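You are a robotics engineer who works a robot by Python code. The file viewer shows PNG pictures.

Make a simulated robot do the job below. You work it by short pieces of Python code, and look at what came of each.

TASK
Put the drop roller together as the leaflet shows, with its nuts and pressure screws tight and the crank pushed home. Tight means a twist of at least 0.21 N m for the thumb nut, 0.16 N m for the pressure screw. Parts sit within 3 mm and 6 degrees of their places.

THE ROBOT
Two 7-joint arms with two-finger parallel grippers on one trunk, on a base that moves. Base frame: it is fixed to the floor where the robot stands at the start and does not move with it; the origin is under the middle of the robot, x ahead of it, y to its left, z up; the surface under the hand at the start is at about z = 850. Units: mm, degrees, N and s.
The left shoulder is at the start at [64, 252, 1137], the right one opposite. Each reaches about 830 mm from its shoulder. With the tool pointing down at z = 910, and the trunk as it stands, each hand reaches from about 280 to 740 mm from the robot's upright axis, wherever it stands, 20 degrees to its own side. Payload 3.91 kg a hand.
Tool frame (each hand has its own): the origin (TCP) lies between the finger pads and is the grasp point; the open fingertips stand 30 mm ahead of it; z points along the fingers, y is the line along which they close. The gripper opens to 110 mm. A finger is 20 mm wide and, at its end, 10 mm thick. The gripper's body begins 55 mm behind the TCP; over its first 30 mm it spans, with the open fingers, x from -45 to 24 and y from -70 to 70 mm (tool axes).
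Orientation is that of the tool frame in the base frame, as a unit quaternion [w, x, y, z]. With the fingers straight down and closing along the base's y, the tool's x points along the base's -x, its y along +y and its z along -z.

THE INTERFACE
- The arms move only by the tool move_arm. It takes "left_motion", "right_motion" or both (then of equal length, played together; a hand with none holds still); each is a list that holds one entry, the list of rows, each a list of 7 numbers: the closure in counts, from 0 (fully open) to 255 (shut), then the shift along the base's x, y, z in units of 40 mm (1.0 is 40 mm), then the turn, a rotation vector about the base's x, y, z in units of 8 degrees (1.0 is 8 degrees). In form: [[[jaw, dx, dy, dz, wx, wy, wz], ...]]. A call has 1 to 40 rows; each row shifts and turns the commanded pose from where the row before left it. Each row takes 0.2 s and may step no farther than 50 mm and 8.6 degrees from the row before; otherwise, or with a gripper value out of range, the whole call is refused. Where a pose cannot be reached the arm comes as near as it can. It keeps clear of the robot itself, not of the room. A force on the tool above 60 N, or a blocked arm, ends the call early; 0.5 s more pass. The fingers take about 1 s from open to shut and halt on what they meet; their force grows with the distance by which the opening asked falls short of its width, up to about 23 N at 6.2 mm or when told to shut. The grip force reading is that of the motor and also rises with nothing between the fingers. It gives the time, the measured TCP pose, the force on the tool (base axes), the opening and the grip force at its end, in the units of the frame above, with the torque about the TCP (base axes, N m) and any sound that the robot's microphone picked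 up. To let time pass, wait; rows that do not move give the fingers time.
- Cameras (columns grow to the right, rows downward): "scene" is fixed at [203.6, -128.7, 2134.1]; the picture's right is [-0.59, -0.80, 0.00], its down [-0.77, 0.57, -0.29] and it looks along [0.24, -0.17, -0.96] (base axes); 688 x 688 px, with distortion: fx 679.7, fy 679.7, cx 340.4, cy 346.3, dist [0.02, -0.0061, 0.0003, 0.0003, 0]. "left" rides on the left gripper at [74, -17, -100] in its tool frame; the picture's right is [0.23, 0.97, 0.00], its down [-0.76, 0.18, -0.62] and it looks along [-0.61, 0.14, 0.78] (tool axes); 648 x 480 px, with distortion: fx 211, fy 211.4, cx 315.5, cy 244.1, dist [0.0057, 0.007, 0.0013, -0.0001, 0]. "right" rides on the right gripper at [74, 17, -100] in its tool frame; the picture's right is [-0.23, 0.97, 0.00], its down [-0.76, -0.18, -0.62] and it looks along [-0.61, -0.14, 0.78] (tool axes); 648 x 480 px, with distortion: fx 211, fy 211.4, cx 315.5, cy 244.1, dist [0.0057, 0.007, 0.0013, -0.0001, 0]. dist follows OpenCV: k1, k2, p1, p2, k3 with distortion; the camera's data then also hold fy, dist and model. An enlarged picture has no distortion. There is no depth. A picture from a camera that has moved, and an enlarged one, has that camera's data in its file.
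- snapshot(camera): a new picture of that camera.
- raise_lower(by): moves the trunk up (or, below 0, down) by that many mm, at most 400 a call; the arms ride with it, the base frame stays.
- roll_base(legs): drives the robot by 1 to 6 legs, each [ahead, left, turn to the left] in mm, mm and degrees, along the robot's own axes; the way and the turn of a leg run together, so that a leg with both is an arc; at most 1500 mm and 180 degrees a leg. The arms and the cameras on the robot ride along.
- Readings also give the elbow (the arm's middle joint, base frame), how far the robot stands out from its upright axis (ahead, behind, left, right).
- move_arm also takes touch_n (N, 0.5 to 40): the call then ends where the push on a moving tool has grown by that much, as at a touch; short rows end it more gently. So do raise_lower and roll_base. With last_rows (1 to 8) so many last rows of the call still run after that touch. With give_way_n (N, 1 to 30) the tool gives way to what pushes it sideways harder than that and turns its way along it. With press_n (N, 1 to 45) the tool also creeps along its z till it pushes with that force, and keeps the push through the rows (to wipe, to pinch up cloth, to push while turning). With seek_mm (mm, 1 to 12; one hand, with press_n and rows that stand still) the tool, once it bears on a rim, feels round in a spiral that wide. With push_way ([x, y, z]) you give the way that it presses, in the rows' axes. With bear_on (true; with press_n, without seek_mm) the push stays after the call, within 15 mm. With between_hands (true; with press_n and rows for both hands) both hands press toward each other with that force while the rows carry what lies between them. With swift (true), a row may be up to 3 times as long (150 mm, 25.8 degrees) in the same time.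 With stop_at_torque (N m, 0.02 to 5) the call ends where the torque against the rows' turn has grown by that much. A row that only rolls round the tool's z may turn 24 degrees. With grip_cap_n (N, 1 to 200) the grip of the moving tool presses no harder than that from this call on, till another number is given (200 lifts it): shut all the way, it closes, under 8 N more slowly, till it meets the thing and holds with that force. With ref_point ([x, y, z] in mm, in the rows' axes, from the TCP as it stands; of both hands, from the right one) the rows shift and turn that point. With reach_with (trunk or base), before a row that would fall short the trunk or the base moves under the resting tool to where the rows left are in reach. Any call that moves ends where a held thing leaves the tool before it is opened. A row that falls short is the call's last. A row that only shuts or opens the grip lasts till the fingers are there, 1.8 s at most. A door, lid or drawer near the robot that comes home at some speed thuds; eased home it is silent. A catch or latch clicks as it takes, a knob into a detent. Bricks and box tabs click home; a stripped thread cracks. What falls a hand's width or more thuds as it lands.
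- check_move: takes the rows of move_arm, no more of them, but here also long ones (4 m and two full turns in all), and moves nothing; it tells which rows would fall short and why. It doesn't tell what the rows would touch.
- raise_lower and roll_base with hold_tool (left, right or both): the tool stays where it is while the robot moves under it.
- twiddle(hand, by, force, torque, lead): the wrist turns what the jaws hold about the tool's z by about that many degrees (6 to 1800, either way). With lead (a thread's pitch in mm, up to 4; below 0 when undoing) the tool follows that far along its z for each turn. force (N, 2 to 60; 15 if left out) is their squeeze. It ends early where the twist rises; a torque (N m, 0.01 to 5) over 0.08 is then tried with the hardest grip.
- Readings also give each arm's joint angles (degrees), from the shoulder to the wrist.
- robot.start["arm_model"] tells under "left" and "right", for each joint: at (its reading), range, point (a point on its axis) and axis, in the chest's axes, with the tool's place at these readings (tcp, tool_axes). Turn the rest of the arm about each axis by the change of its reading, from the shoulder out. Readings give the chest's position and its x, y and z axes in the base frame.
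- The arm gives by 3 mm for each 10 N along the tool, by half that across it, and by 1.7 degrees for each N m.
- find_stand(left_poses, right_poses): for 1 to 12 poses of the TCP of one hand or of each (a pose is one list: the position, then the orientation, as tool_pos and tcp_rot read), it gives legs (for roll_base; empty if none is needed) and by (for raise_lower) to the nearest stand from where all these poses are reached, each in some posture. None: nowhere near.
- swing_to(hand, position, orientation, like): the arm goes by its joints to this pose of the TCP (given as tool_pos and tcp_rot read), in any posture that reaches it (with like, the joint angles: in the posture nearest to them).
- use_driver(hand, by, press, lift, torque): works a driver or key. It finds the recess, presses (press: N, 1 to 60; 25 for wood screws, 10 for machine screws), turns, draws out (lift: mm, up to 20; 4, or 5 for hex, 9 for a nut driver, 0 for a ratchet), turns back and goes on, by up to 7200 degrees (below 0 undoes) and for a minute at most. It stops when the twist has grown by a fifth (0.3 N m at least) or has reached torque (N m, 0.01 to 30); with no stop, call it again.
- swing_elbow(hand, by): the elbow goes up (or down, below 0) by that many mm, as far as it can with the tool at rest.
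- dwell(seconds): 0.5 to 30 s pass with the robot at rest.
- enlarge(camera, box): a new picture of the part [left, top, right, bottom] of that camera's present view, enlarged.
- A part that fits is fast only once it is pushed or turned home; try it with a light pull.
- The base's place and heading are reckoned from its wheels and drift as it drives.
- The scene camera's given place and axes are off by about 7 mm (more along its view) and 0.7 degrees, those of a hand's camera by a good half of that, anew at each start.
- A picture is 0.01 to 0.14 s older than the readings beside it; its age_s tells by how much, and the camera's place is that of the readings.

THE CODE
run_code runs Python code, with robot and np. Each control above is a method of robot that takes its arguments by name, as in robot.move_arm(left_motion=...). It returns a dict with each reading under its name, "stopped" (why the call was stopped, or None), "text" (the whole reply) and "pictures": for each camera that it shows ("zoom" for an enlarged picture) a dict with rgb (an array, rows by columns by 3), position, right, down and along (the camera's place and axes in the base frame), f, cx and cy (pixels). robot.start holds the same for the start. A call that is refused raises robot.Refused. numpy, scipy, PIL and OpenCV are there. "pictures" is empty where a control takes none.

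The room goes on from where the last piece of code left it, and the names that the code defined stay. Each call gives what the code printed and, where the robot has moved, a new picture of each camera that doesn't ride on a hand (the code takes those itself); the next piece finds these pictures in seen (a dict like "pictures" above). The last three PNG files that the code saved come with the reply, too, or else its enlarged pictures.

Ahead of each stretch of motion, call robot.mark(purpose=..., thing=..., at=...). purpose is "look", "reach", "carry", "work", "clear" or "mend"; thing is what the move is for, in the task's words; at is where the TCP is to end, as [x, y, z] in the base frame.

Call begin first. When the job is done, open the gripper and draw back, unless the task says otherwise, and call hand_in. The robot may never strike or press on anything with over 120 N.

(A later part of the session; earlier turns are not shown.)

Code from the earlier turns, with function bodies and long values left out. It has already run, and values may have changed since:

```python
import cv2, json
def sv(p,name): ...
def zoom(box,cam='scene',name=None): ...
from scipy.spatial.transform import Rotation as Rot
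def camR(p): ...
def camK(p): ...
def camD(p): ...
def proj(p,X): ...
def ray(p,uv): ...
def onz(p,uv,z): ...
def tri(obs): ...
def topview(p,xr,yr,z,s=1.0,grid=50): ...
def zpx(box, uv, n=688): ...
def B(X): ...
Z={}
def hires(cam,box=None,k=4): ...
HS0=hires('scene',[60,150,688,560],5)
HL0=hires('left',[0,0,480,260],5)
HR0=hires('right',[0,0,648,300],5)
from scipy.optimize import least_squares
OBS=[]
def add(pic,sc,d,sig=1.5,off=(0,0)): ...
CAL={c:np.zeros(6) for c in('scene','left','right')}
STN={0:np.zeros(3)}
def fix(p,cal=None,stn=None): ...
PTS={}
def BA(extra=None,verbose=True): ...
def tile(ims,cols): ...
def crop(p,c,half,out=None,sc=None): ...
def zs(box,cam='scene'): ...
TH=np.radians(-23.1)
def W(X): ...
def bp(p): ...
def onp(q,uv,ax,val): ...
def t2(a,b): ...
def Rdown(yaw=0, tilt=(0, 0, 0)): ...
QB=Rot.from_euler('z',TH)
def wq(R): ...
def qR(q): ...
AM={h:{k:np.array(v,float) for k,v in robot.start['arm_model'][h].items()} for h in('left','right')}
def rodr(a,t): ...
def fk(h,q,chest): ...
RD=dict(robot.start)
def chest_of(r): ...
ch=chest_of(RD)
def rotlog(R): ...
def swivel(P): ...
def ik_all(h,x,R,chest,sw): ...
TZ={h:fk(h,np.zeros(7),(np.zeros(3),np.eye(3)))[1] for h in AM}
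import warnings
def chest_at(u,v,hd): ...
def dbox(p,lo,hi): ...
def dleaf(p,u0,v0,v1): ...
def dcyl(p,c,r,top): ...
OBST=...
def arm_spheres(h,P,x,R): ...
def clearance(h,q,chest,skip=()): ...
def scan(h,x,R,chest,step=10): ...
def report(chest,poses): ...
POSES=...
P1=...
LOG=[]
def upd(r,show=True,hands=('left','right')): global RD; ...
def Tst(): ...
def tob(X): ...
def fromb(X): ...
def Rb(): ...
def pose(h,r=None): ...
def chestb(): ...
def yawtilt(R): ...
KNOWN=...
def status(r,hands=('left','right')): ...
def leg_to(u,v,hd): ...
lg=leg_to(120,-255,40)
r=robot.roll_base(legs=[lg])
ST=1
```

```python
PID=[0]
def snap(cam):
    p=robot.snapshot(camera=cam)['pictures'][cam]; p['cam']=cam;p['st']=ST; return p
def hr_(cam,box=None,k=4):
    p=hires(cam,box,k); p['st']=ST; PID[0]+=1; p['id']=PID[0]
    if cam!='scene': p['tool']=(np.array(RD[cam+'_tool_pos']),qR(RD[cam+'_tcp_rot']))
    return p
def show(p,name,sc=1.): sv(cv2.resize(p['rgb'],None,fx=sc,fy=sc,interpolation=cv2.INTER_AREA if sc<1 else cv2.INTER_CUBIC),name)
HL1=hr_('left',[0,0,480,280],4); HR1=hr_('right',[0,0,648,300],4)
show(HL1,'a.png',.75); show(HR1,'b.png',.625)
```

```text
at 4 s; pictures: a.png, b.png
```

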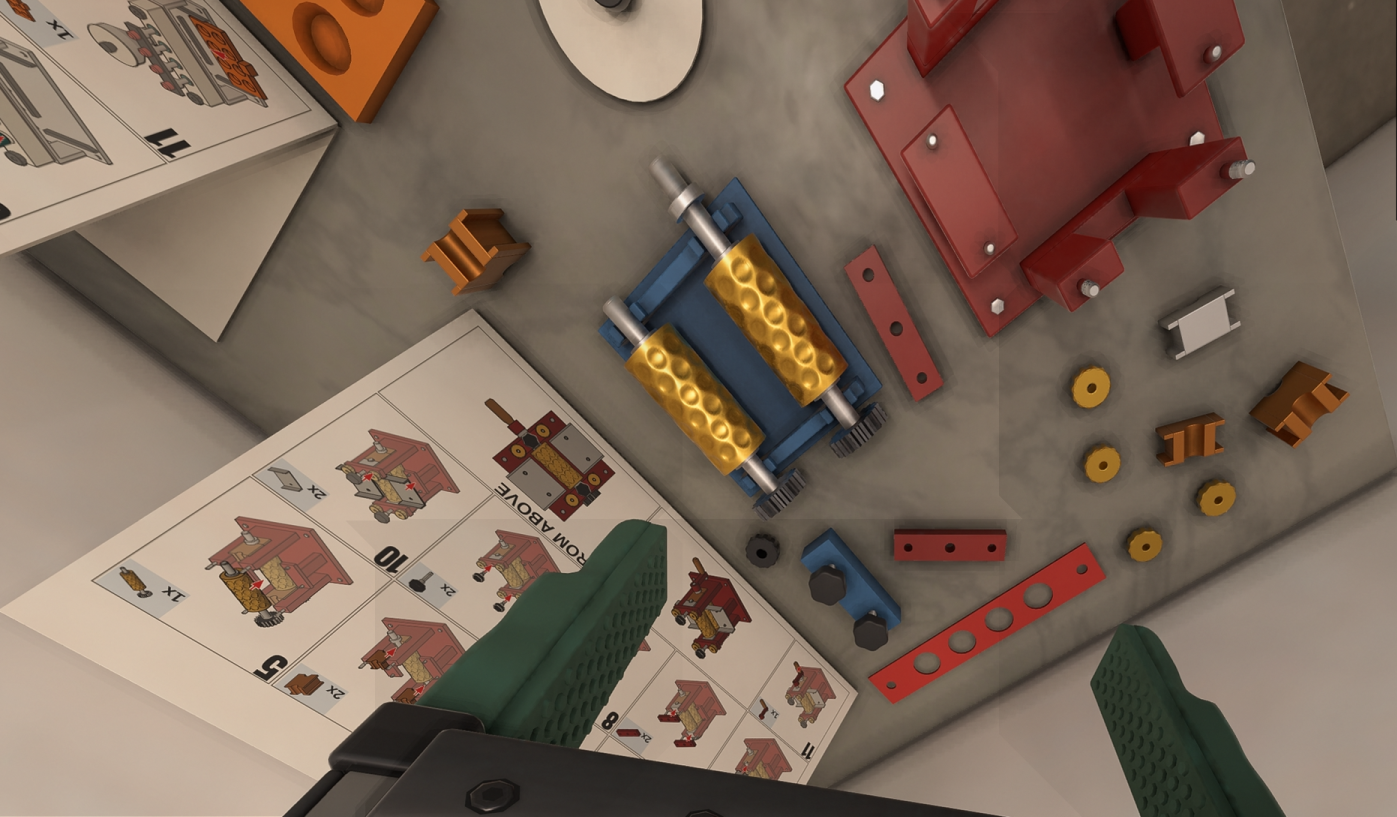

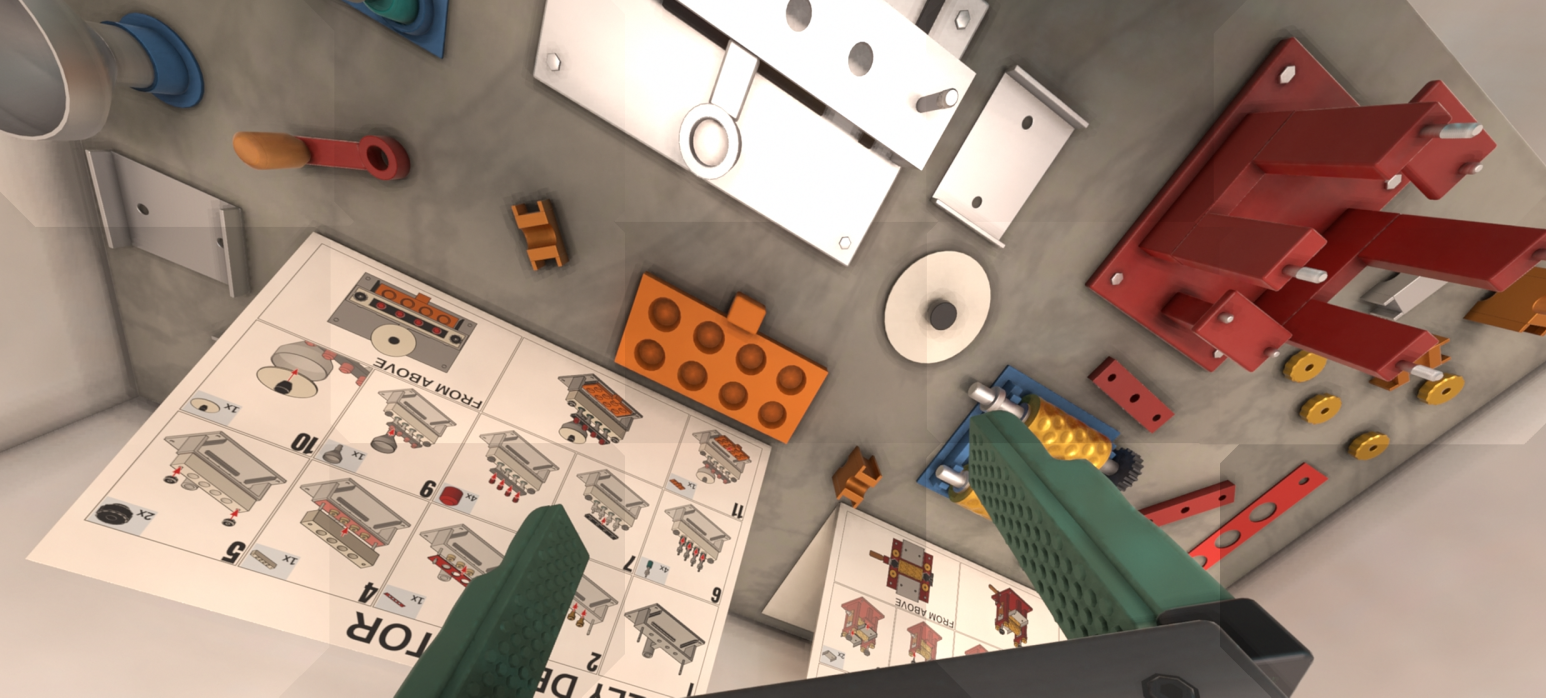

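```python
add(HL1,.75,dict(nut1=(1092,387),nut2=(1103,465),nut3=(1146,546),nut4=(1218,499),b1r=(868,274),b1m=(896,328),b1l=(921,377),b2f=(908,547),b2m=(950,547),b2n=(992,548),strip=(1082,569),bnut=(761,553),boltBL=(997,306),boltBR=(877,90),studBL=(1093,290),studFL=(1249,169),pinBL=(990,248),pinBR=(932,141),pinFL=(1217,52),lf2=(857,692),jl1=(338,125)),1)
add(HR1,.625,dict(nut1=(1307,367),nut2=(1323,410),nut3=(1371,446),nut4=(1444,389),b1r=(1112,377),b1m=(1135,398),b1l=(1157,417),b2n=(1223,497),strip=(1303,480),boltBR=(1117,278),boltFR=(1288,74),studBR=(1322,276),studFR=(1476,130),studBL=(1438,375),pinBR=(1229,319),pinBL=(1275,353),pinFR=(1477,168),tAf=(977,202),tAn=(1027,122),jbolt=(962,19),jl2=(314,233),jl1=(771,446)),1)
add(Z['r_frame'],1,dict(studFL=(572,245),pinFR=(324,120),pinFL=(430,146),boltFR=(188,88)),1)
BA()
def pp(names=None):
    print('; '.join(f'{n} {B(X).round(1).tolist()}' for n,X in PTS.items() if names is None or any(n.startswith(k) for k in names)))
pp()
def tv(p,c,z,half=40,s=6,grid=10):
    hx,hy=(half,half) if np.isscalar(half) else half
    q=bp(p); xs=c[0]+hx-np.arange(int(2*hx*s))/s; ys=c[1]+hy-np.arange(int(2*hy*s))/s
    Y,X=np.meshgrid(ys,xs); uv=proj(q,np.c_[X.ravel(),Y.ravel(),np.full(X.size,z)]).astype(np.float32).reshape(X.shape+(2,))
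    im=cv2.remap(q['rgb'],uv[...,0],uv[...,1],cv2.INTER_CUBIC)
    if grid:
        for x in np.arange(np.ceil((c[0]-hx)/grid)*grid,c[0]+hx,grid):
            r=int(round((c[0]+hx-x)*s)); im[r:r+1,::6]=(0,255,255); cv2.putText(im,str(int(x)),(2,r-2),0,0.38,(255,255,0),1)
        for y in np.arange(np.ceil((c[1]-hy)/grid)*grid,c[1]+hy,grid):
            k=int(round((c[1]+hy-y)*s)); im[::6,k:k+1]=(0,255,255); cv2.putText(im,str(int(y)),(k+2,12),0,0.38,(255,255,0),1)
    return im
sv(tile([tv(p,(395,283),868) for p in(HL0,HL1,HR0)]+[tv(p,(648,-450),868) for p in(HR0,HR1,HS0)],3),'a.png')
```

```text
rms 4.20030027834402
scene [-1.32 -0.35  6.82 -0.03 -0.15  0.24] +- [2.96 2.96 6.58 0.16 0.17 0.22]
left [ 3.98  3.48 -6.55 -0.49  0.25  0.23] +- [2.63 2.4  3.48 0.2  0.19 0.2 ]
right [-3.79 -1.98  5.2  -0.09  0.36  0.46] +- [2.66 2.19 3.18 0.18 0.17 0.2 ]
{0: [0.0, 0.0, 0.0], 1: [1.16, -2.7, -0.15]}
  out ('jl2', 'right', None, array([-2.1 , -1.37]))
  out ('pinFR', 'right', 2, array([ -0.79, -66.12]))
nut1 [439.4, 209.6, 864.5]; nut2 [457.0, 265.7, 865.7]; nut3 [458.3, 349.2, 867.4]; nut4 [394.4, 346.6, 867.0]; b1r [527.2, 58.8, 861.0]; b1m [531.1, 94.5, 860.9]; b1l [534.9, 130.4, 862.2]; b2f [619.5, 227.5, 868.8]; b2m [591.6, 250.0, 867.7]; b2n [564.2, 273.1, 863.4]; strip [511.6, 342.7, 855.2]; bnut [724.7, 157.1, 865.6]; boltBL [467.3, 125.4, 865.0]; studBL [433.7, 120.6, 1021.2]; pinBL [459.4, 86.4, 948.8]; tAf [478.6, -143.1, 846.4]; tAn [424.1, -143.5, 847.1]; bb1 [361.4, -224.0, 862.6]; bb4 [361.6, -352.9, 849.5]; jbolt [405.8, -223.6, 854.1]; m1 [642.9, -181.5, 847.5]; m2 [724.8, -188.9, 848.2]; m3 [717.2, -360.4, 868.8]; lf1 [755.8, -93.2, 861.0]; lf2 [758.8, 326.6, 859.0]; jl1 [738.2, -191.8, 847.8]; jl2 [739.6, -615.7, 842.9]; hub [661.9, -566.1, 842.1]; tB1 [729.8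, -631.0, 963.2]; studBR [433.5, -3.2, 1019.2]; studFR [361.3, -3.4, 1020.5]; pinBR [459.7, 32.3, 947.5]; boltBR [467.8, -6.4, 861.3]; studFL [361.5, 121.4, 1022.3]; pinFL [335.2, 86.9, 950.2]; boltFR [326.9, -6.2, 862.8]; pinFR [339.1, 13.4, 987.8]
at 4 s; pictures: a.png
```

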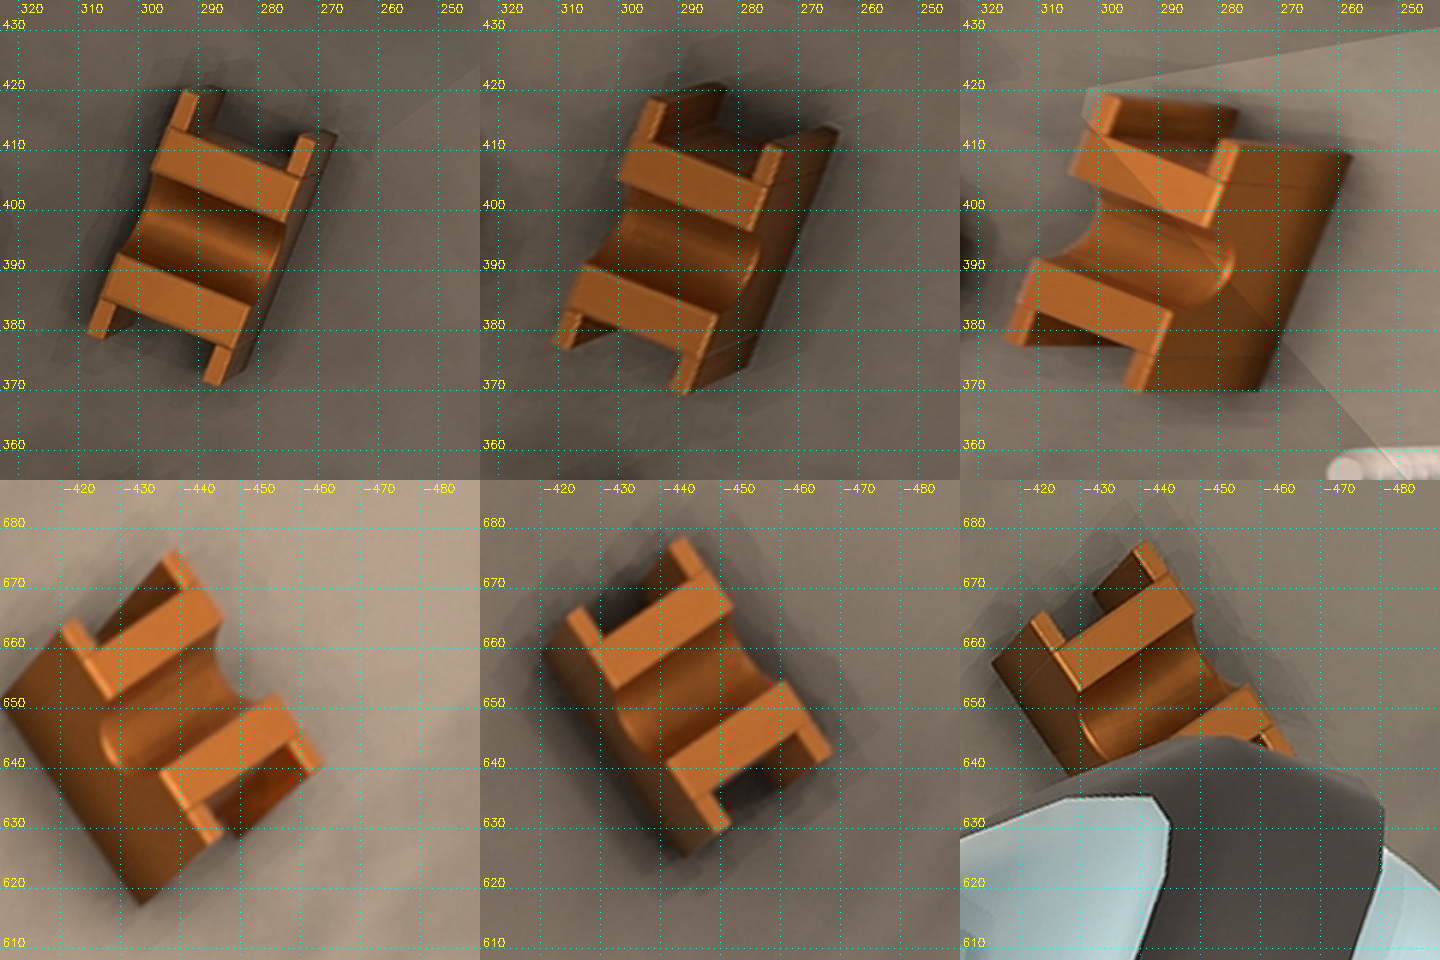

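```python
OBS[:]=[(('pinFL',)+o[1:] if (o[0]=='pinFR' and o[1] is HR1) else o) for o in OBS]
for k in('pinFR','m2','lf1','tB1'): PTS.pop(k,None)
GROUPS=[['nut1','nut2','nut3','nut4'],['b1r','b1m','b1l','b2f','b2m','b2n'],['studBL','studBR','studFL','studFR'],['pinBL','pinBR','pinFL','pinFR'],['boltBL','boltBR','boltFR','boltFL'],['jl1','jl2','lf2'],['tAf','tAn'],['bb1','bb4']]
def EX(P,cal,stn):
    r=[]
    for g in GROUPS:
        z=np.array([P[n][2] for n in g if n in P]); r+=list((z-z.mean())/(0.15 if g[0]!='jl1' else 1.))
    r.append((P['m1'][2]-850)/4); r.append((P['m1'][2]-P['jl1'][2]+1)/2)
    return r
BA(EX); pp()
sv(tile([tv(p,(395,283),872) for p in(HL0,HL1,HR0)]+[tv(p,(648,-450),872) for p in(HR0,HR1,HS0)],3),'a.png')
```

```text
rms 0.804279187159445
scene [-1.82 -0.75  7.51 -0.08 -0.04  0.21] +- [2.94 2.81 5.58 0.15 0.15 0.21]
left [ 4.04  3.28 -6.36 -0.23  0.15  0.15] +- [2.53 2.32 2.5  0.16 0.17 0.19]
right [-3.86 -1.82  3.88 -0.02  0.23  0.34] +- [2.54 1.97 2.55 0.15 0.15 0.18]
{0: [0.0, 0.0, 0.0], 1: [0.96, -1.16, -0.23]}
  out ('nut2', 'right', None, array([-2.31,  1.3 ]))
  out ('nut3', 'right', None, array([-2.6 , -0.72]))
  out ('strip', 'right', None, array([-2.81, -0.16]))
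  out ('jl2', 'right', None, array([-3.03, -1.14]))
nut1 [438.4, 207.0, 866.0]; nut2 [455.9, 263.2, 866.0]; nut3 [457.3, 347.3, 866.1]; nut4 [393.3, 344.6, 866.1]; b1r [525.7, 56.7, 862.5]; b1m [529.7, 92.3, 862.5]; b1l [533.7, 128.3, 862.5]; b2f [620.0, 226.5, 862.5]; b2m [591.6, 248.9, 862.5]; b2n [563.1, 271.0, 862.5]; strip [510.5, 340.3, 854.7]; bnut [723.1, 154.9, 865.7]; boltBL [466.2, 123.4, 863.0]; studBL [432.7, 119.2, 1021.4]; pinBL [458.3, 84.7, 949.1]; tAf [477.2, -145.0, 848.6]; tAn [422.8, -145.3, 848.6]; bb1 [360.4, -226.6, 856.4]; bb4 [360.4, -352.9, 856.4]; jbolt [404.6, -225.2, 856.5]; m1 [641.3, -183.2, 849.2]; m3 [714.8, -361.3, 872.2]; lf2 [761.1, 326.8, 850.4]; jl1 [736.2, -193.4, 849.9]; jl2 [735.5, -614.4, 850.0]; hub [659.5, -566.1, 846.7]; studBR [432.4, -5.2, 1021.3]; studFR [360.4, -4.9, 1021.4]; pinBR [458.6, 30.6, 949.0]; boltBR [466.5, -8.3, 863.0]; studFL [360.3, 120.7, 1021.4]; pinFL [333.7, 85.9, 949.1]; boltFR [325.7, -7.7, 863.0]
at 4 s; pictures: a.png
```

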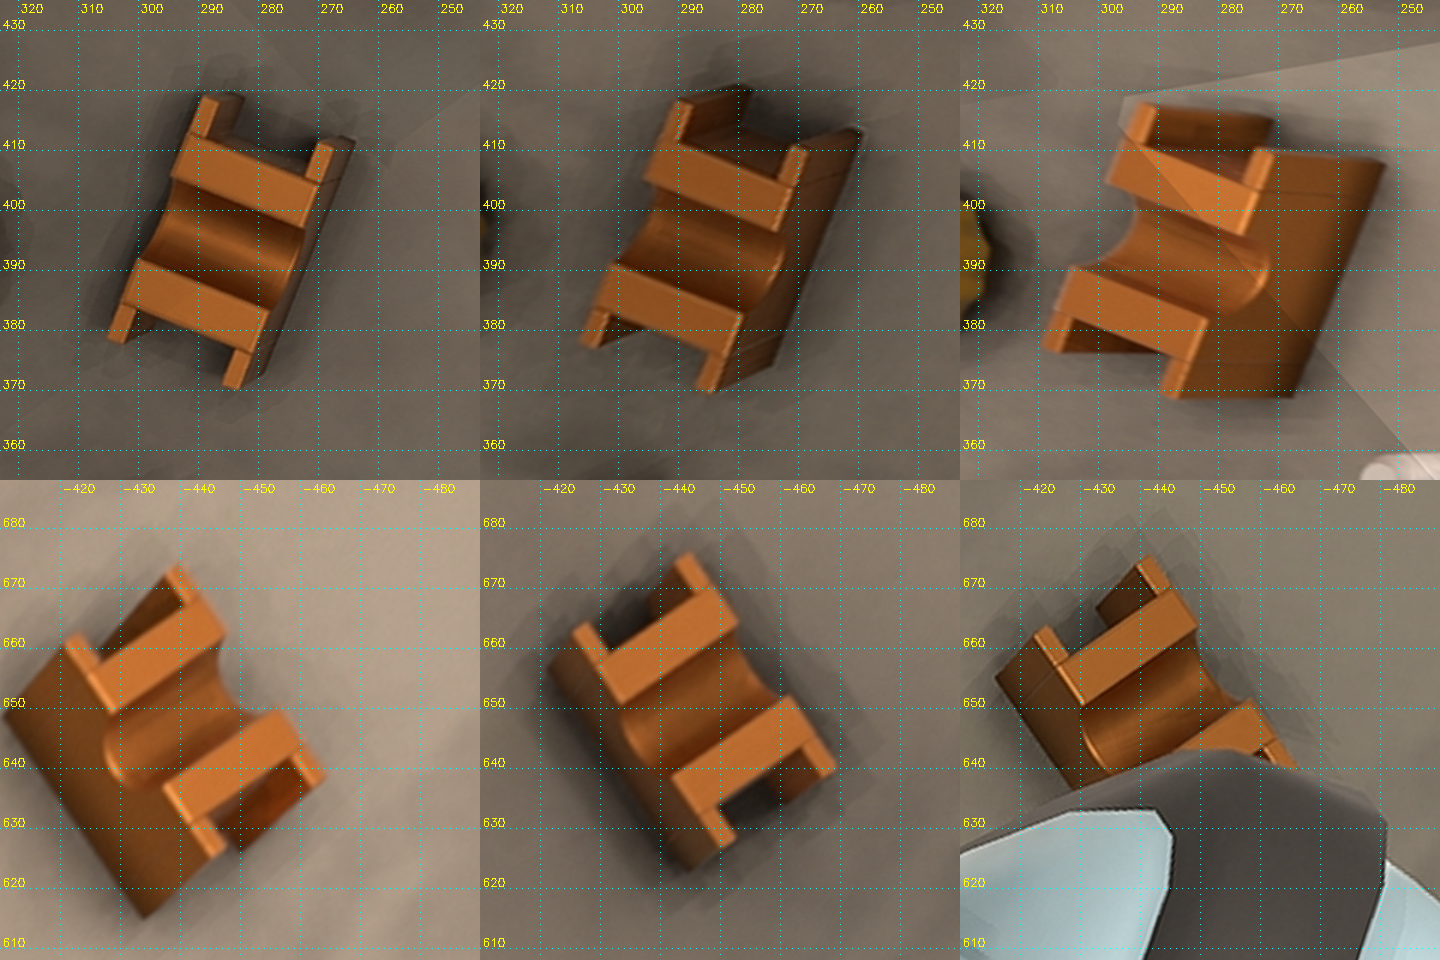

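```python
JAW={'left':110.,'right':110.}
def cnt(w): return float(np.clip(255*(1-w/110.),0,255))
def plan(h,wps,smooth=2.5,n=None):
    """wps: list of (pos,R or None,width or None,speed mm/row). returns poses per row"""
    x,R=pose(h); T=[0.];X=[x];Rs=[R];Ws=[JAW[h]]
    for w in wps:
        w=tuple(w)+(None,)*(4-len(w)); p=X[-1] if w[0] is None else np.array(w[0],float); r=w[1] if w[1] is not None else Rs[-1]; v=w[3] or 36
        ang=np.degrees((r*Rs[-1].inv()).magnitude())
        T.append(T[-1]+max(np.linalg.norm(p-X[-1])/v,ang/7.5,1e-3)); X.append(p);Rs.append(r);Ws.append(Ws[-1] if w[2] is None else w[2])
    from scipy.spatial.transform import Slerp
    sl=Slerp(T,Rot.concatenate(Rs)); X=np.array(X); N=n or int(np.ceil(T[-1]+smooth)); out=[]
    for i in range(1,N+1):
        t=np.clip(i/N*(T[-1]+smooth)-np.linspace(0,smooth,21),0,T[-1])
        out.append((np.array([np.interp(t,T,X[:,k]).mean() for k in range(3)]),sl(t).mean(),np.interp(t[0],T,Ws)))
    return out
def torows(h,ps):
    x,R=pose(h); rows=[]; Ri=Rb().inv()
    for p,r,w in ps:
        rows.append([cnt(w)]+[float(v) for v in Ri.apply(p-x)/40]+[float(v) for v in Ri.apply(np.degrees((r*R.inv()).as_rotvec()))/8]); x,R=p,r
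    return rows
def mark(purpose,thing,x): robot.mark(purpose=purpose,thing=thing,at=[float(v) for v in fromb(x)])
def go(left=None,right=None,smooth=2.5,check=False,tail=0,**kw):
    w={h:v for h,v in(('left',left),('right',right)) if v}; ps={h:plan(h,v,smooth) for h,v in w.items()}; N=max(len(p) for p in ps.values())
    ps={h:plan(h,v,smooth,N) for h,v in w.items()}; ps={h:p+[p[-1]]*tail for h,p in ps.items()}; rows={h:torows(h,p) for h,p in ps.items()}; N+=tail
    if check:
        print(N,'rows',robot.check_move(**{h+'_motion':[r[:40]] for h,r in rows.items()})['text']); return ps
    for i in range(0,N,40):
        r=robot.move_arm(**{h+'_motion':[v[i:i+40]] for h,v in rows.items()},**kw)
        if r['stopped']: break
    for h in ps: JAW[h]=ps[h][-1][2]
    upd(r,hands=list(ps))
    if 'short' in r['text']: print(r['text'])
    return r
Lw=[((394,286,945),Rdown(-21),48)]; Rw=[((650,-444,945),Rdown(34),48)]
go(Lw,Rw,check=True)
mark('reach','lower bearing blocks',Lw[-1][0]); r=go(Lw,Rw); print(r['text'])
```

```text
14 rows left hand would fall short: row 11, 12, 13, 14 (row 11: joint 7 at its end (1 is at the shoulder); short by 35.0 mm and 5.0 degrees; another posture of the arm reaches the last pose; with reach_with the robot looks for a place from which the rows are in reach)
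t 7.0 stopped: None {'left hand out of reach, approached as far as the arm can': 'row 11 (row 11: joint 7 at its end (1 is at the shoulder); short by 35.0 mm and 5.0 degrees)', "left joints allow a turn about the tool's z of": [0.0, -340.0], "right joints allow a turn about the tool's z of": [310.0, -20.0]}
 l pos [ 426.87  241.24 1023.3 ] yaw -6.45 tilt [ 0.15 -0.21] w 50.0 gf 0.1 F [-0.84 -0.57  0.4 ] T [-0.   -0.02 -0.03] 
    q [119.0, 33.9, -80.5, 87.5, -88.7, 100.6, -172.5] sw 97 elb [ 125.  285. 1154.] (63, 'lwall3')
 r pos [ 641.68 -422.56  989.5 ] yaw 34.81 tilt [ 0. -0.] w 49.0 gf 0.1 F [-0.15 -0.17  0.  ] T [-0.01 -0.02  0.  ] 
    q [-3.6, 71.6, 49.5, 132.2, -90.3, 113.6, -144.7] sw -113 elb [ 516. -676. 1055.] (41, 'pistons3')
time: 7.0
left_tool_pos: [486.1, 57.5, 1023.3]
left_tcp_rot: [0.002, 0.253, 0.967, 0.001]
left_wrist_force: [-1.0, -0.2, 0.4]
left_torque: [-0.01, -0.02, -0.03]
left_gripper_width: 50.0
left_grip_force: 0.1
left_joint angles: [119.0, 33.9, -80.5, 87.5, -88.7, 100.6, -172.5]
left_elbow: [227.4, 215.2, 1157.1]
left hand out of reach, approached as far as the arm can: row 11 (row 11: joint 7 at its end (1 is at the shoulder); short by 35.0 mm and 5.0 degrees)
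right_tool_pos: [426.0, -637.6, 989.5]
right_tcp_rot: [0.0, -0.104, 0.995, 0.0]
right_wrist_force: [-0.2, -0.1, 0.0]
right_torque: [-0.02, -0.01, 0.0]
right_gripper_width: 49.0
right_grip_force: 0.1
right_joint angles: [-3.6, 71.6, 49.5, 132.2, -90.3, 113.6, -144.7]
right_elbow: [210.3, -825.7, 1052.7]
left joints allow a turn about the tool's z of: [0.0, -340.0]
right joints allow a turn about the tool's z of: [310.0, -20.0]
trunk travel left (down, up): [-400.0, 114.0]
robot x, y, heading: [7.8, -284.9, 16.9]
stands out: [615.0, 291.0, 485.0, 648.0]
chest position: [49.8, -270.3, 1146.0]
chest axes: [[0.854, 0.2621, -0.4494], [-0.2933, 0.956, 0.0002], [0.4297, 0.1316, 0.8933]]
time: 7.0
left_tool_pos: [486.1, 57.5, 1023.3]
left_tcp_rot: [0.002, 0.253, 0.967, 0.001]
left_wrist_force: [-1.0, -0.2, 0.4]
left_torque: [-0.01, -0.02, -0.03]
left_gripper_width: 50.0
left_grip_force: 0.1
left_joint angles: [119.0, 33.9, -80.5, 87.5, -88.7, 100.6, -172.5]
left_elbow: [227.4, 215.2, 1157.1]
left hand out of reach, approached as far as the arm can: row 11 (row 11: joint 7 at its end (1 is at the shoulder); short by 35.0 mm and 5.0 degrees)
right_tool_pos: [426.0, -637.6, 989.5]
right_tcp_rot: [0.0, -0.104, 0.995, 0.0]
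right_wrist_force: [-0.2, -0.1, 0.0]
right_torque: [-0.02, -0.01, 0.0]
right_gripper_width: 49.0
right_grip_force: 0.1
right_joint angles: [-3.6, 71.6, 49.5, 132.2, -90.3, 113.6, -144.7]
right_elbow: [210.3, -825.7, 1052.7]
left joints allow a turn about the tool's z of: [0.0, -340.0]
right joints allow a turn about the tool's z of: [310.0, -20.0]
trunk travel left (down, up): [-400.0, 114.0]
robot x, y, heading: [7.8, -284.9, 16.9]
stands out: [615.0, 291.0, 485.0, 648.0]
chest position: [49.8, -270.3, 1146.0]
chest axes: [[0.854, 0.2621, -0.4494], [-0.2933, 0.956, 0.0002], [0.4297, 0.1316, 0.8933]]
at 7 s; pictures: scene
```

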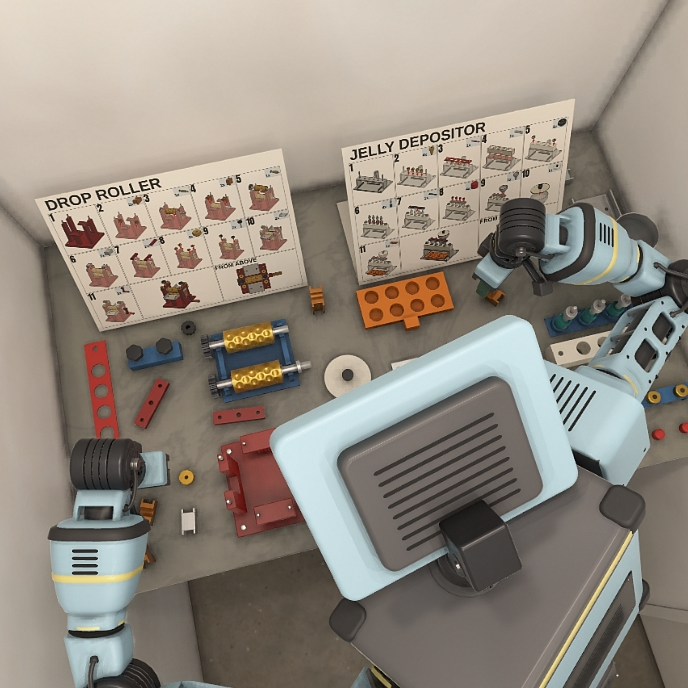

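```python
def simik(h,q,ps,chest,Wt=np.ones(7),sub=6,null=None):
    q=np.array(q,float); lim=AM[h]['range']; out=[]; x0,R0=fk(h,q,chest)[:2]; prev=(x0,Rot.from_matrix(R0))
    for p,r,_ in ps:
        for k in range(1,sub+1):
            pt=prev[0]+(p-prev[0])*k/sub; rt=Rot.from_rotvec((r*prev[1].inv()).as_rotvec()*k/sub)*prev[1]
            for it in range(2):
                x,R,P,A=fk(h,q,chest); J=np.r_[np.cross(A,x-P).T/1000,A.T]; e=np.r_[(pt-x)/1000,(rt*Rot.from_matrix(R).inv()).as_rotvec()]
                w=Wt.copy()
                for rep in range(3):
                    Jw=J*w; Ji=w[:,None]*Jw.T@np.linalg.inv(Jw@Jw.T+1e-6*np.eye(6)); dq=np.degrees(Ji@e)
                    if null is not None and it==0: dq+=(np.eye(7)-Ji@J)@(null(q)*(w>0))
                    bad=((q+dq)<lim[:,0])|((q+dq)>lim[:,1])
                    if not (bad&(w>0)).any(): break
                    w[bad]=0
                q=np.clip(q+dq,lim[:,0],lim[:,1])
        prev=(p,r); out.append(q.copy())
    return np.array(out)
cb=chestb()
for h in('left','right'):
    x0,R0=pose(h,LOG[0]); x1,R1=pose(h); ps=[(x0+(x1-x0)*t,Rot.from_rotvec((R1*R0.inv()).as_rotvec()*t)*R0,0) for t in np.linspace(.1,1,10)]
    q=simik(h,LOG[0][h+'_joint angles'],ps,cb)[-1]; print(h,q,swivel(fk(h,q,cb)[2]),RD[h+'_joint angles'])
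HL2=hr_('left',[100,0,560,260],4); HR2=hr_('right',[0,0,560,260],4)
show(HL2,'a.png',.75); show(HR2,'b.png',.7)
```

```text
left [ 119.17   33.73  -80.59   87.8   -88.53  100.66 -171.99] 96.6656475055606 [119.0, 33.9, -80.5, 87.5, -88.7, 100.6, -172.5]
right [  -1.01   71.02   47.82  131.8   -90.61  114.94 -145.09] -113.79381417138661 [-3.6, 71.6, 49.5, 132.2, -90.3, 113.6, -144.7]
at 7 s; pictures: a.png, b.png
```

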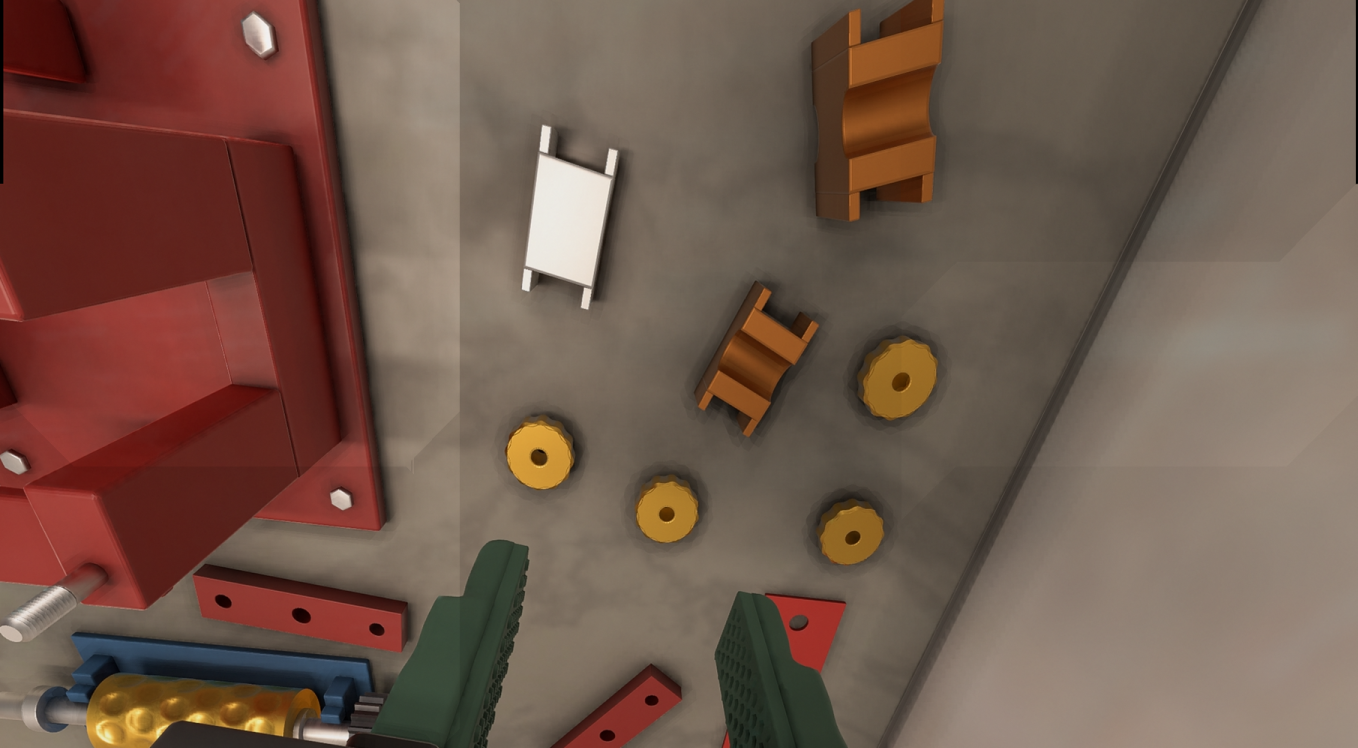

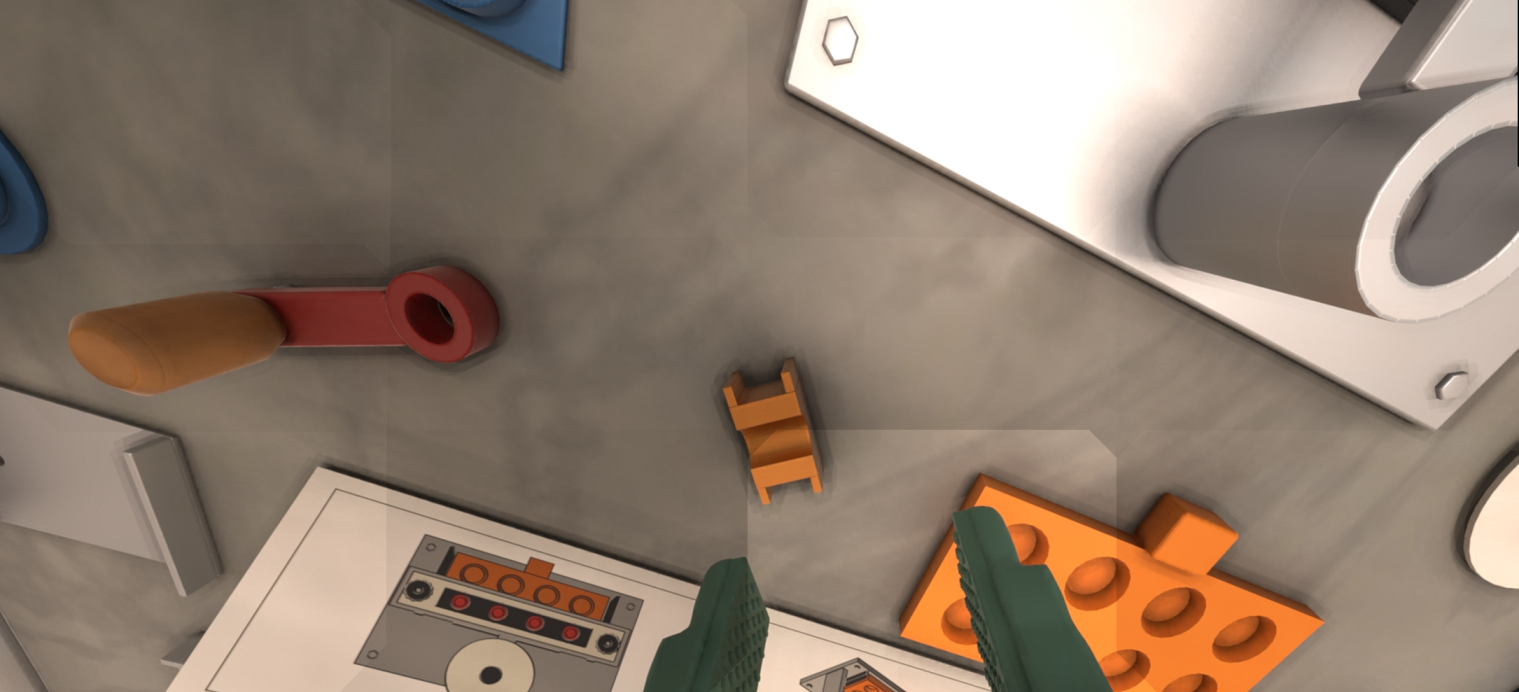

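```python
add(HL2,.75,dict(nut1=(539,457),nut2=(667,514),nut3=(852,537),nut4=(901,382),strip=(799,622),b1r=(223,601),b1m=(301,615),b1l=(377,629),b2n=(651,700),b2m=(607,735),boltBL=(341,499),boltFL=(259,35),studBL=(11,634),pinBL=(13,462)),1.2)
add(HR2,.7,dict(jl2=(318,466),hubtop=(431,319),jbolt2=(840,40),jbolt3=(1451,386),m3=(901,636),m4=(1323,622)),1.2)
add(HR1,.625,dict(hubtop=(381,157),jbolt2=(554,62),jbolt3=(845,242),m3=(616,359),m4=(828,366)),1)
add(HR0,.5,dict(hubtop=(316,424),jbolt2=(402,323),jbolt3=(668,370)),1)
add(HL1,.75,dict(boltFL=(1198,139)),2)
add(HS0,.5,dict(hubtop=(1214,319)),1)
OBS[:]=[o for o in OBS if o[0]!='hub']; PTS.pop('hub',None)
GROUPS.append(['jbolt','jbolt2','jbolt3']); GROUPS.append(['m3','m4'])
for i,p in enumerate((HL0,HR0)): p['id']=-1-i
Z['r_frame']['id']=-2
PD={}; FS={c:np.zeros(3) for c in CAL}
def fix(p,cal=None,stn=None,pd=None,fs=None):
    d=(cal or CAL)[p['cam']]+(PD if pd is None else pd).get(p.get('id'),0); R=camR(p).T; U,_,Vt=np.linalg.svd(R); R=U@Vt
    pos=p['position']+R@d[:3]; R=R@Rot.from_rotvec(np.radians(d[3:])).as_matrix()
    if p['cam']!='scene':
        s=(stn or STN).get(p['st'],np.zeros(3)); Q=Rot.from_euler('z',s[2],degrees=True).as_matrix()
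        pos=Q@pos+np.r_[s[:2],0]; R=Q@R
    q=dict(p); q.update(position=pos,right=R[:,0],down=R[:,1],along=R[:,2])
    k=(fs or FS)[p['cam']]; q['f']=p['f']*(1+k[0]/100); q['fy']=p.get('fy',p['f'])*(1+k[0]/100); q['cx']=p['cx']+k[1]*p['f']/211; q['cy']=p['cy']+k[2]*p['f']/211
    return q
def BA(extra=None,sp=(.5,.1),sf=(1,2),verbose=True):
    from collections import Counter
    cnt_=Counter(o[0] for o in OBS); names=[n for n in cnt_ if cnt_[n]>1]; obs=[o for o in OBS if cnt_[o[0]]>1]
    for n in names:
        if n not in PTS: PTS[n]=tri([(fix(o[1]),o[2]) for o in obs if o[0]==n])[0]
    sts=sorted({o[1]['st'] for o in obs if o[1]['cam']!='scene'}-{0}); cams=['scene','left','right']; ids=sorted({o[1]['id'] for o in obs if o[1]['cam']!='scene'})
    pics={}
    for o in obs: pics.setdefault(id(o[1]),(o[1],[]))[1].append(o)
    x0=np.concatenate([CAL[c] for c in cams]+[FS[c] for c in cams]+[STN.get(s,np.zeros(3)) for s in sts]+[PD.get(i,np.zeros(6)) for i in ids]+[PTS[n] for n in names])
    def unp(x):
        cal={c:x[6*i:6*i+6] for i,c in enumerate(cams)}; fs={c:x[18+3*i:21+3*i] for i,c in enumerate(cams)}; stn={0:np.zeros(3)}; stn.update({s:x[27+3*i:30+3*i] for i,s in enumerate(sts)})
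        o=27+3*len(sts); pd={k:x[o+6*i:o+6*i+6] for i,k in enumerate(ids)}; o+=6*len(ids); return cal,stn,pd,fs,{n:x[o+3*i:o+3*i+3] for i,n in enumerate(names)}
    def res(x,lab=None):
        cal,stn,pd,fs,P=unp(x); r=[]
        for p,os_ in pics.values():
            e=(proj(fix(p,cal,stn,pd,fs),[P[o[0]] for o in os_])-np.array([o[2] for o in os_]))/np.array([o[3] for o in os_])[:,None]; r.append(e.ravel())
            if lab is not None: lab+= [(o[0],p['cam'],p.get('id'),ee) for o,ee in zip(os_,e)]
        r.append(cal['scene']/np.array([4,4,7,.5,.5,.5]))
        for c in('left','right'): r.append(cal[c]/np.array([2.5,2.5,2.5,.3,.3,.3]))
        for c in cams: r.append(fs[c]/np.array([sf[0],sf[1],sf[1]]))
        for s in sts: r.append(stn[s]/np.array([15,15,1.5]))
        for i in ids: r.append(pd[i]/np.repeat(sp,3))
        if extra: r.append(np.array(extra(P,cal,stn),float))
        return np.concatenate(r)
    s=least_squares(res,x0,loss='soft_l1',f_scale=2.); cal,stn,pd,fs,P=unp(s.x); CAL.update(cal); STN.update(stn); PTS.update(P); PD.update(pd); FS.update(fs)
    lab=[]; r=res(s.x,lab); sd=np.sqrt(np.diag(np.linalg.pinv(s.jac.T@s.jac)))
    if verbose:
        print('cost',s.cost,'rms',np.sqrt(np.mean(r**2)))
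        for i,c in enumerate(cams): print(c,CAL[c],'+-',sd[6*i:6*i+6],'fs',FS[c],'+-',sd[18+3*i:21+3*i])
        print({k:v.round(2).tolist() for k,v in STN.items()}); print({k:v.round(2).tolist() for k,v in pd.items()})
        for l in lab:
            if np.linalg.norm(l[3])>2.5: print('  out',l)
BA(EX,(.01,.002),(.01,.01)); BA(EX,(.01,.002),(1,2)); BA(EX,(1,.2),(.01,.01)); BA(EX,(1,.2),(1,2)); pp()
```

```text
cost 449.4972600829755 rms 5.8573306974138575
scene [-7.86  0.57  1.16 -0.04  0.47  0.17] +- [2.53 2.55 2.69 0.1  0.11 0.13] fs [-0.  0. -0.] +- [0.01 0.01 0.01]
left [ 4.33  1.52 -6.46 -0.02 -0.1   0.06] +- [1.21 1.39 1.78 0.12 0.12 0.11] fs [0. 0. 0.] +- [0.01 0.01 0.01]
right [-4.77 -2.17  1.56  0.2  -0.19  0.16] +- [1.45 1.73 1.83 0.08 0.08 0.11] fs [-0.  0.  0.] +- [0.01 0.01 0.01]
{0: [0.0, 0.0, 0.0], 1: [-0.11, -1.26, -0.17]}
{-2: [-0.0, -0.0, 0.0, 0.0, -0.0, -0.0], -1: [0.0, 0.0, 0.0, -0.0, 0.0, 0.0], 1: [-0.0, -0.0, -0.0, 0.0, -0.0, -0.0], 2: [0.0, 0.0, -0.0, -0.0, 0.0, 0.0], 3: [0.0, 0.0, -0.0, -0.0, 0.0, -0.0], 4: [0.0, -0.0, 0.0, -0.0, 0.0, -0.0]}
  out ('nut2', 'right', -2, array([-2.58,  1.27]))
  out ('nut3', 'right', -2, array([-2.63, -0.74]))
  out ('strip', 'right', -2, array([-3.07, -0.48]))
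  out ('pinBL', 'right', -2, array([-1.63, -2.42]))
  out ('hubtop', 'right', -2, array([-2.68, -0.58]))
  out ('jbolt2', 'right', -2, array([-3.34, -0.21]))
  out ('jl1', 'left', 1, array([-1.83, -2.94]))
  out ('jbolt2', 'right', 2, array([ 2.45, -1.08]))
  out ('jbolt3', 'right', 2, array([2.7 , 0.71]))
  out ('m4', 'right', 2, array([-1.05,  3.65]))
  out ('pinBL', 'left', 3, array([77.8 , 83.95]))
cost 429.68400610758624 rms 5.864066418144777
scene [-3.88 -4.42  1.87  0.38  0.36  0.12] +- [3.1  3.   6.11 0.32 0.26 0.13] fs [-0.25  0.32 -2.3 ] +- [0.51 1.12 1.2 ]
left [ 3.1   2.06 -9.45 -0.13  0.06  0.01] +- [1.23 1.57 2.43 0.17 0.15 0.12] fs [ 0.23 -0.43  0.25] +- [0.44 0.56 0.64]
right [-4.33 -1.63  4.01 -0.21  0.05  0.19] +- [2.15 1.79 2.37 0.14 0.11 0.11] fs [-1.18  1.25  1.23] +- [0.28 0.64 0.67]
{0: [0.0, 0.0, 0.0], 1: [0.38, -0.48, -0.28]}
{-2: [-0.0, -0.0, 0.0, 0.0, -0.0, -0.0], -1: [0.0, 0.0, 0.0, -0.0, 0.0, 0.0], 1: [-0.0, -0.0, -0.0, 0.0, -0.0, -0.0], 2: [0.0, 0.0, -0.0, -0.0, 0.0, 0.0], 3: [-0.0, 0.0, -0.0, -0.0, 0.0, -0.0], 4: [-0.0, -0.0, 0.0, 0.0, 0.0, -0.0]}
  out ('nut2', 'right', -2, array([-2.5 ,  1.83]))
  out ('nut3', 'right', -2, array([-3.21, -0.28]))
  out ('nut4', 'right', -2, array([-2.52,  0.63]))
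  out ('strip', 'right', -2, array([-3.62, -0.07]))
  out ('pinBL', 'right', -2, array([-1.59, -2.08]))
  out ('jbolt3', 'right', 2, array([2.49, 0.82]))
  out ('m4', 'right', 2, array([-0.8 ,  3.71]))
  out ('pinBL', 'left', 3, array([77.62, 84.58]))
cost 368.9233365676072 rms 5.832065521216894
scene [-2.44  0.47  5.92  0.02  0.12  0.09] +- [2.77 2.67 3.64 0.14 0.14 0.19] fs [ 0.  0. -0.] +- [0.01 0.01 0.01]
left [ 2.86  1.55 -7.85 -0.27  0.04 -0.02] +- [1.6  1.62 2.31 0.17 0.17 0.17] fs [ 0. -0. -0.] +- [0.01 0.01 0.01]
right [-2.   -1.28  3.37  0.02 -0.15 -0.03] +- [1.88 1.83 2.28 0.17 0.16 0.17] fs [-0.  0.  0.] +- [0.01 0.01 0.01]
{0: [0.0, 0.0, 0.0], 1: [0.04, -1.34, -0.11]}
{-2: [-0.33, -0.07, 0.17, 0.07, -0.1, -0.0], -1: [0.23, 0.25, -0.33, -0.02, 0.11, 0.01], 1: [-0.05, -0.46, 0.04, 0.06, -0.16, 0.12], 2: [-0.25, 0.02, -0.21, 0.03, 0.03, 0.1], 3: [0.22, 0.45, -0.4, -0.16, 0.07, -0.14], 4: [0.28, -0.15, 0.5, -0.09, 0.0, -0.11]}
  out ('m3', 'right', -2, array([ 2.23, -1.4 ]))
  out ('m4', 'right', 2, array([-2.08,  2.15]))
  out ('pinBL', 'left', 3, array([78.05, 84.22]))
cost 367.39978826281066 rms 5.832462835373417
scene [-2.24 -1.26  1.88  0.24  0.15  0.08] +- [3.06 2.98 6.12 0.31 0.29 0.2 ] fs [ 0.23  0.14 -1.19] +- [0.56 1.17 1.21]
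left [ 2.85  1.03 -7.25 -0.18 -0.03 -0.04] +- [1.64 1.66 2.77 0.21 0.18 0.17] fs [ 0.01 -0.62 -0.42] +- [0.47 0.62 0.8 ]
right [-1.82 -1.48  3.86 -0.06 -0.18 -0.03] +- [2.07 1.88 2.46 0.2  0.17 0.17] fs [-0.28 -0.04  0.43] +- [0.4  0.75 0.8 ]
{0: [0.0, 0.0, 0.0], 1: [-0.16, -1.16, -0.12]}
{-2: [-0.3, -0.2, 0.28, 0.06, -0.09, 0.0], -1: [0.26, 0.1, -0.19, -0.0, 0.1, 0.01], 1: [-0.05, -0.5, 0.14, 0.04, -0.17, 0.1], 2: [-0.17, 0.13, -0.23, -0.0, 0.02, 0.11], 3: [0.2, 0.57, -0.64, -0.12, 0.05, -0.14], 4: [0.19, -0.16, 0.44, -0.08, -0.01, -0.13]}
  out ('m3', 'right', -2, array([ 2.34, -1.42]))
  out ('m4', 'right', 2, array([-2.03,  2.15]))
  out ('pinBL', 'left', 3, array([77.98, 84.32]))
nut1 [437.6, 204.8, 862.1]; nut2 [455.3, 261.0, 862.1]; nut3 [456.4, 345.1, 862.1]; nut4 [392.5, 342.3, 862.1]; b1r [525.4, 53.8, 859.8]; b1m [529.3, 89.7, 859.8]; b1l [533.2, 125.7, 859.8]; b2f [619.9, 224.4, 859.8]; b2m [591.2, 246.9, 859.8]; b2n [562.4, 268.8, 859.8]; strip [509.9, 338.7, 849.8]; bnut [724.7, 153.0, 860.5]; boltBL [465.7, 120.5, 862.2]; studBL [432.1, 116.5, 1020.4]; pinBL [457.2, 81.3, 948.6]; tAf [476.6, -148.2, 849.8]; tAn [422.5, -148.5, 849.8]; bb1 [359.9, -230.1, 858.7]; bb4 [359.9, -356.5, 858.6]; jbolt [404.5, -228.2, 858.9]; m1 [641.4, -186.6, 848.7]; m3 [717.7, -366.8, 865.8]; lf2 [759.8, 324.2, 850.8]; jl1 [736.1, -196.8, 850.5]; jl2 [736.7, -618.6, 851.0]; studBR [431.8, -7.6, 1020.5]; studFR [360.0, -7.4, 1020.5]; pinBR [457.9, 27.5, 948.6]; boltBR [465.9, -11.7, 862.2]; studFL [360.0, 117.1, 1020.5]; pinFL [333.7, 82.2, 948.6]; boltFR [325.6, -11.2, 862.2]; boltFL [326.0, 120.4, 862.2]; hubtop [654.9, -564.0, 868.4]; jbolt2 [545.9, -464.2, 858.9]; jbolt3 [545.9, -228.3, 859.0]; m4 [638.0, -191.3, 865.8]
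at 7 s; pictures: none, as the robot has not moved
```

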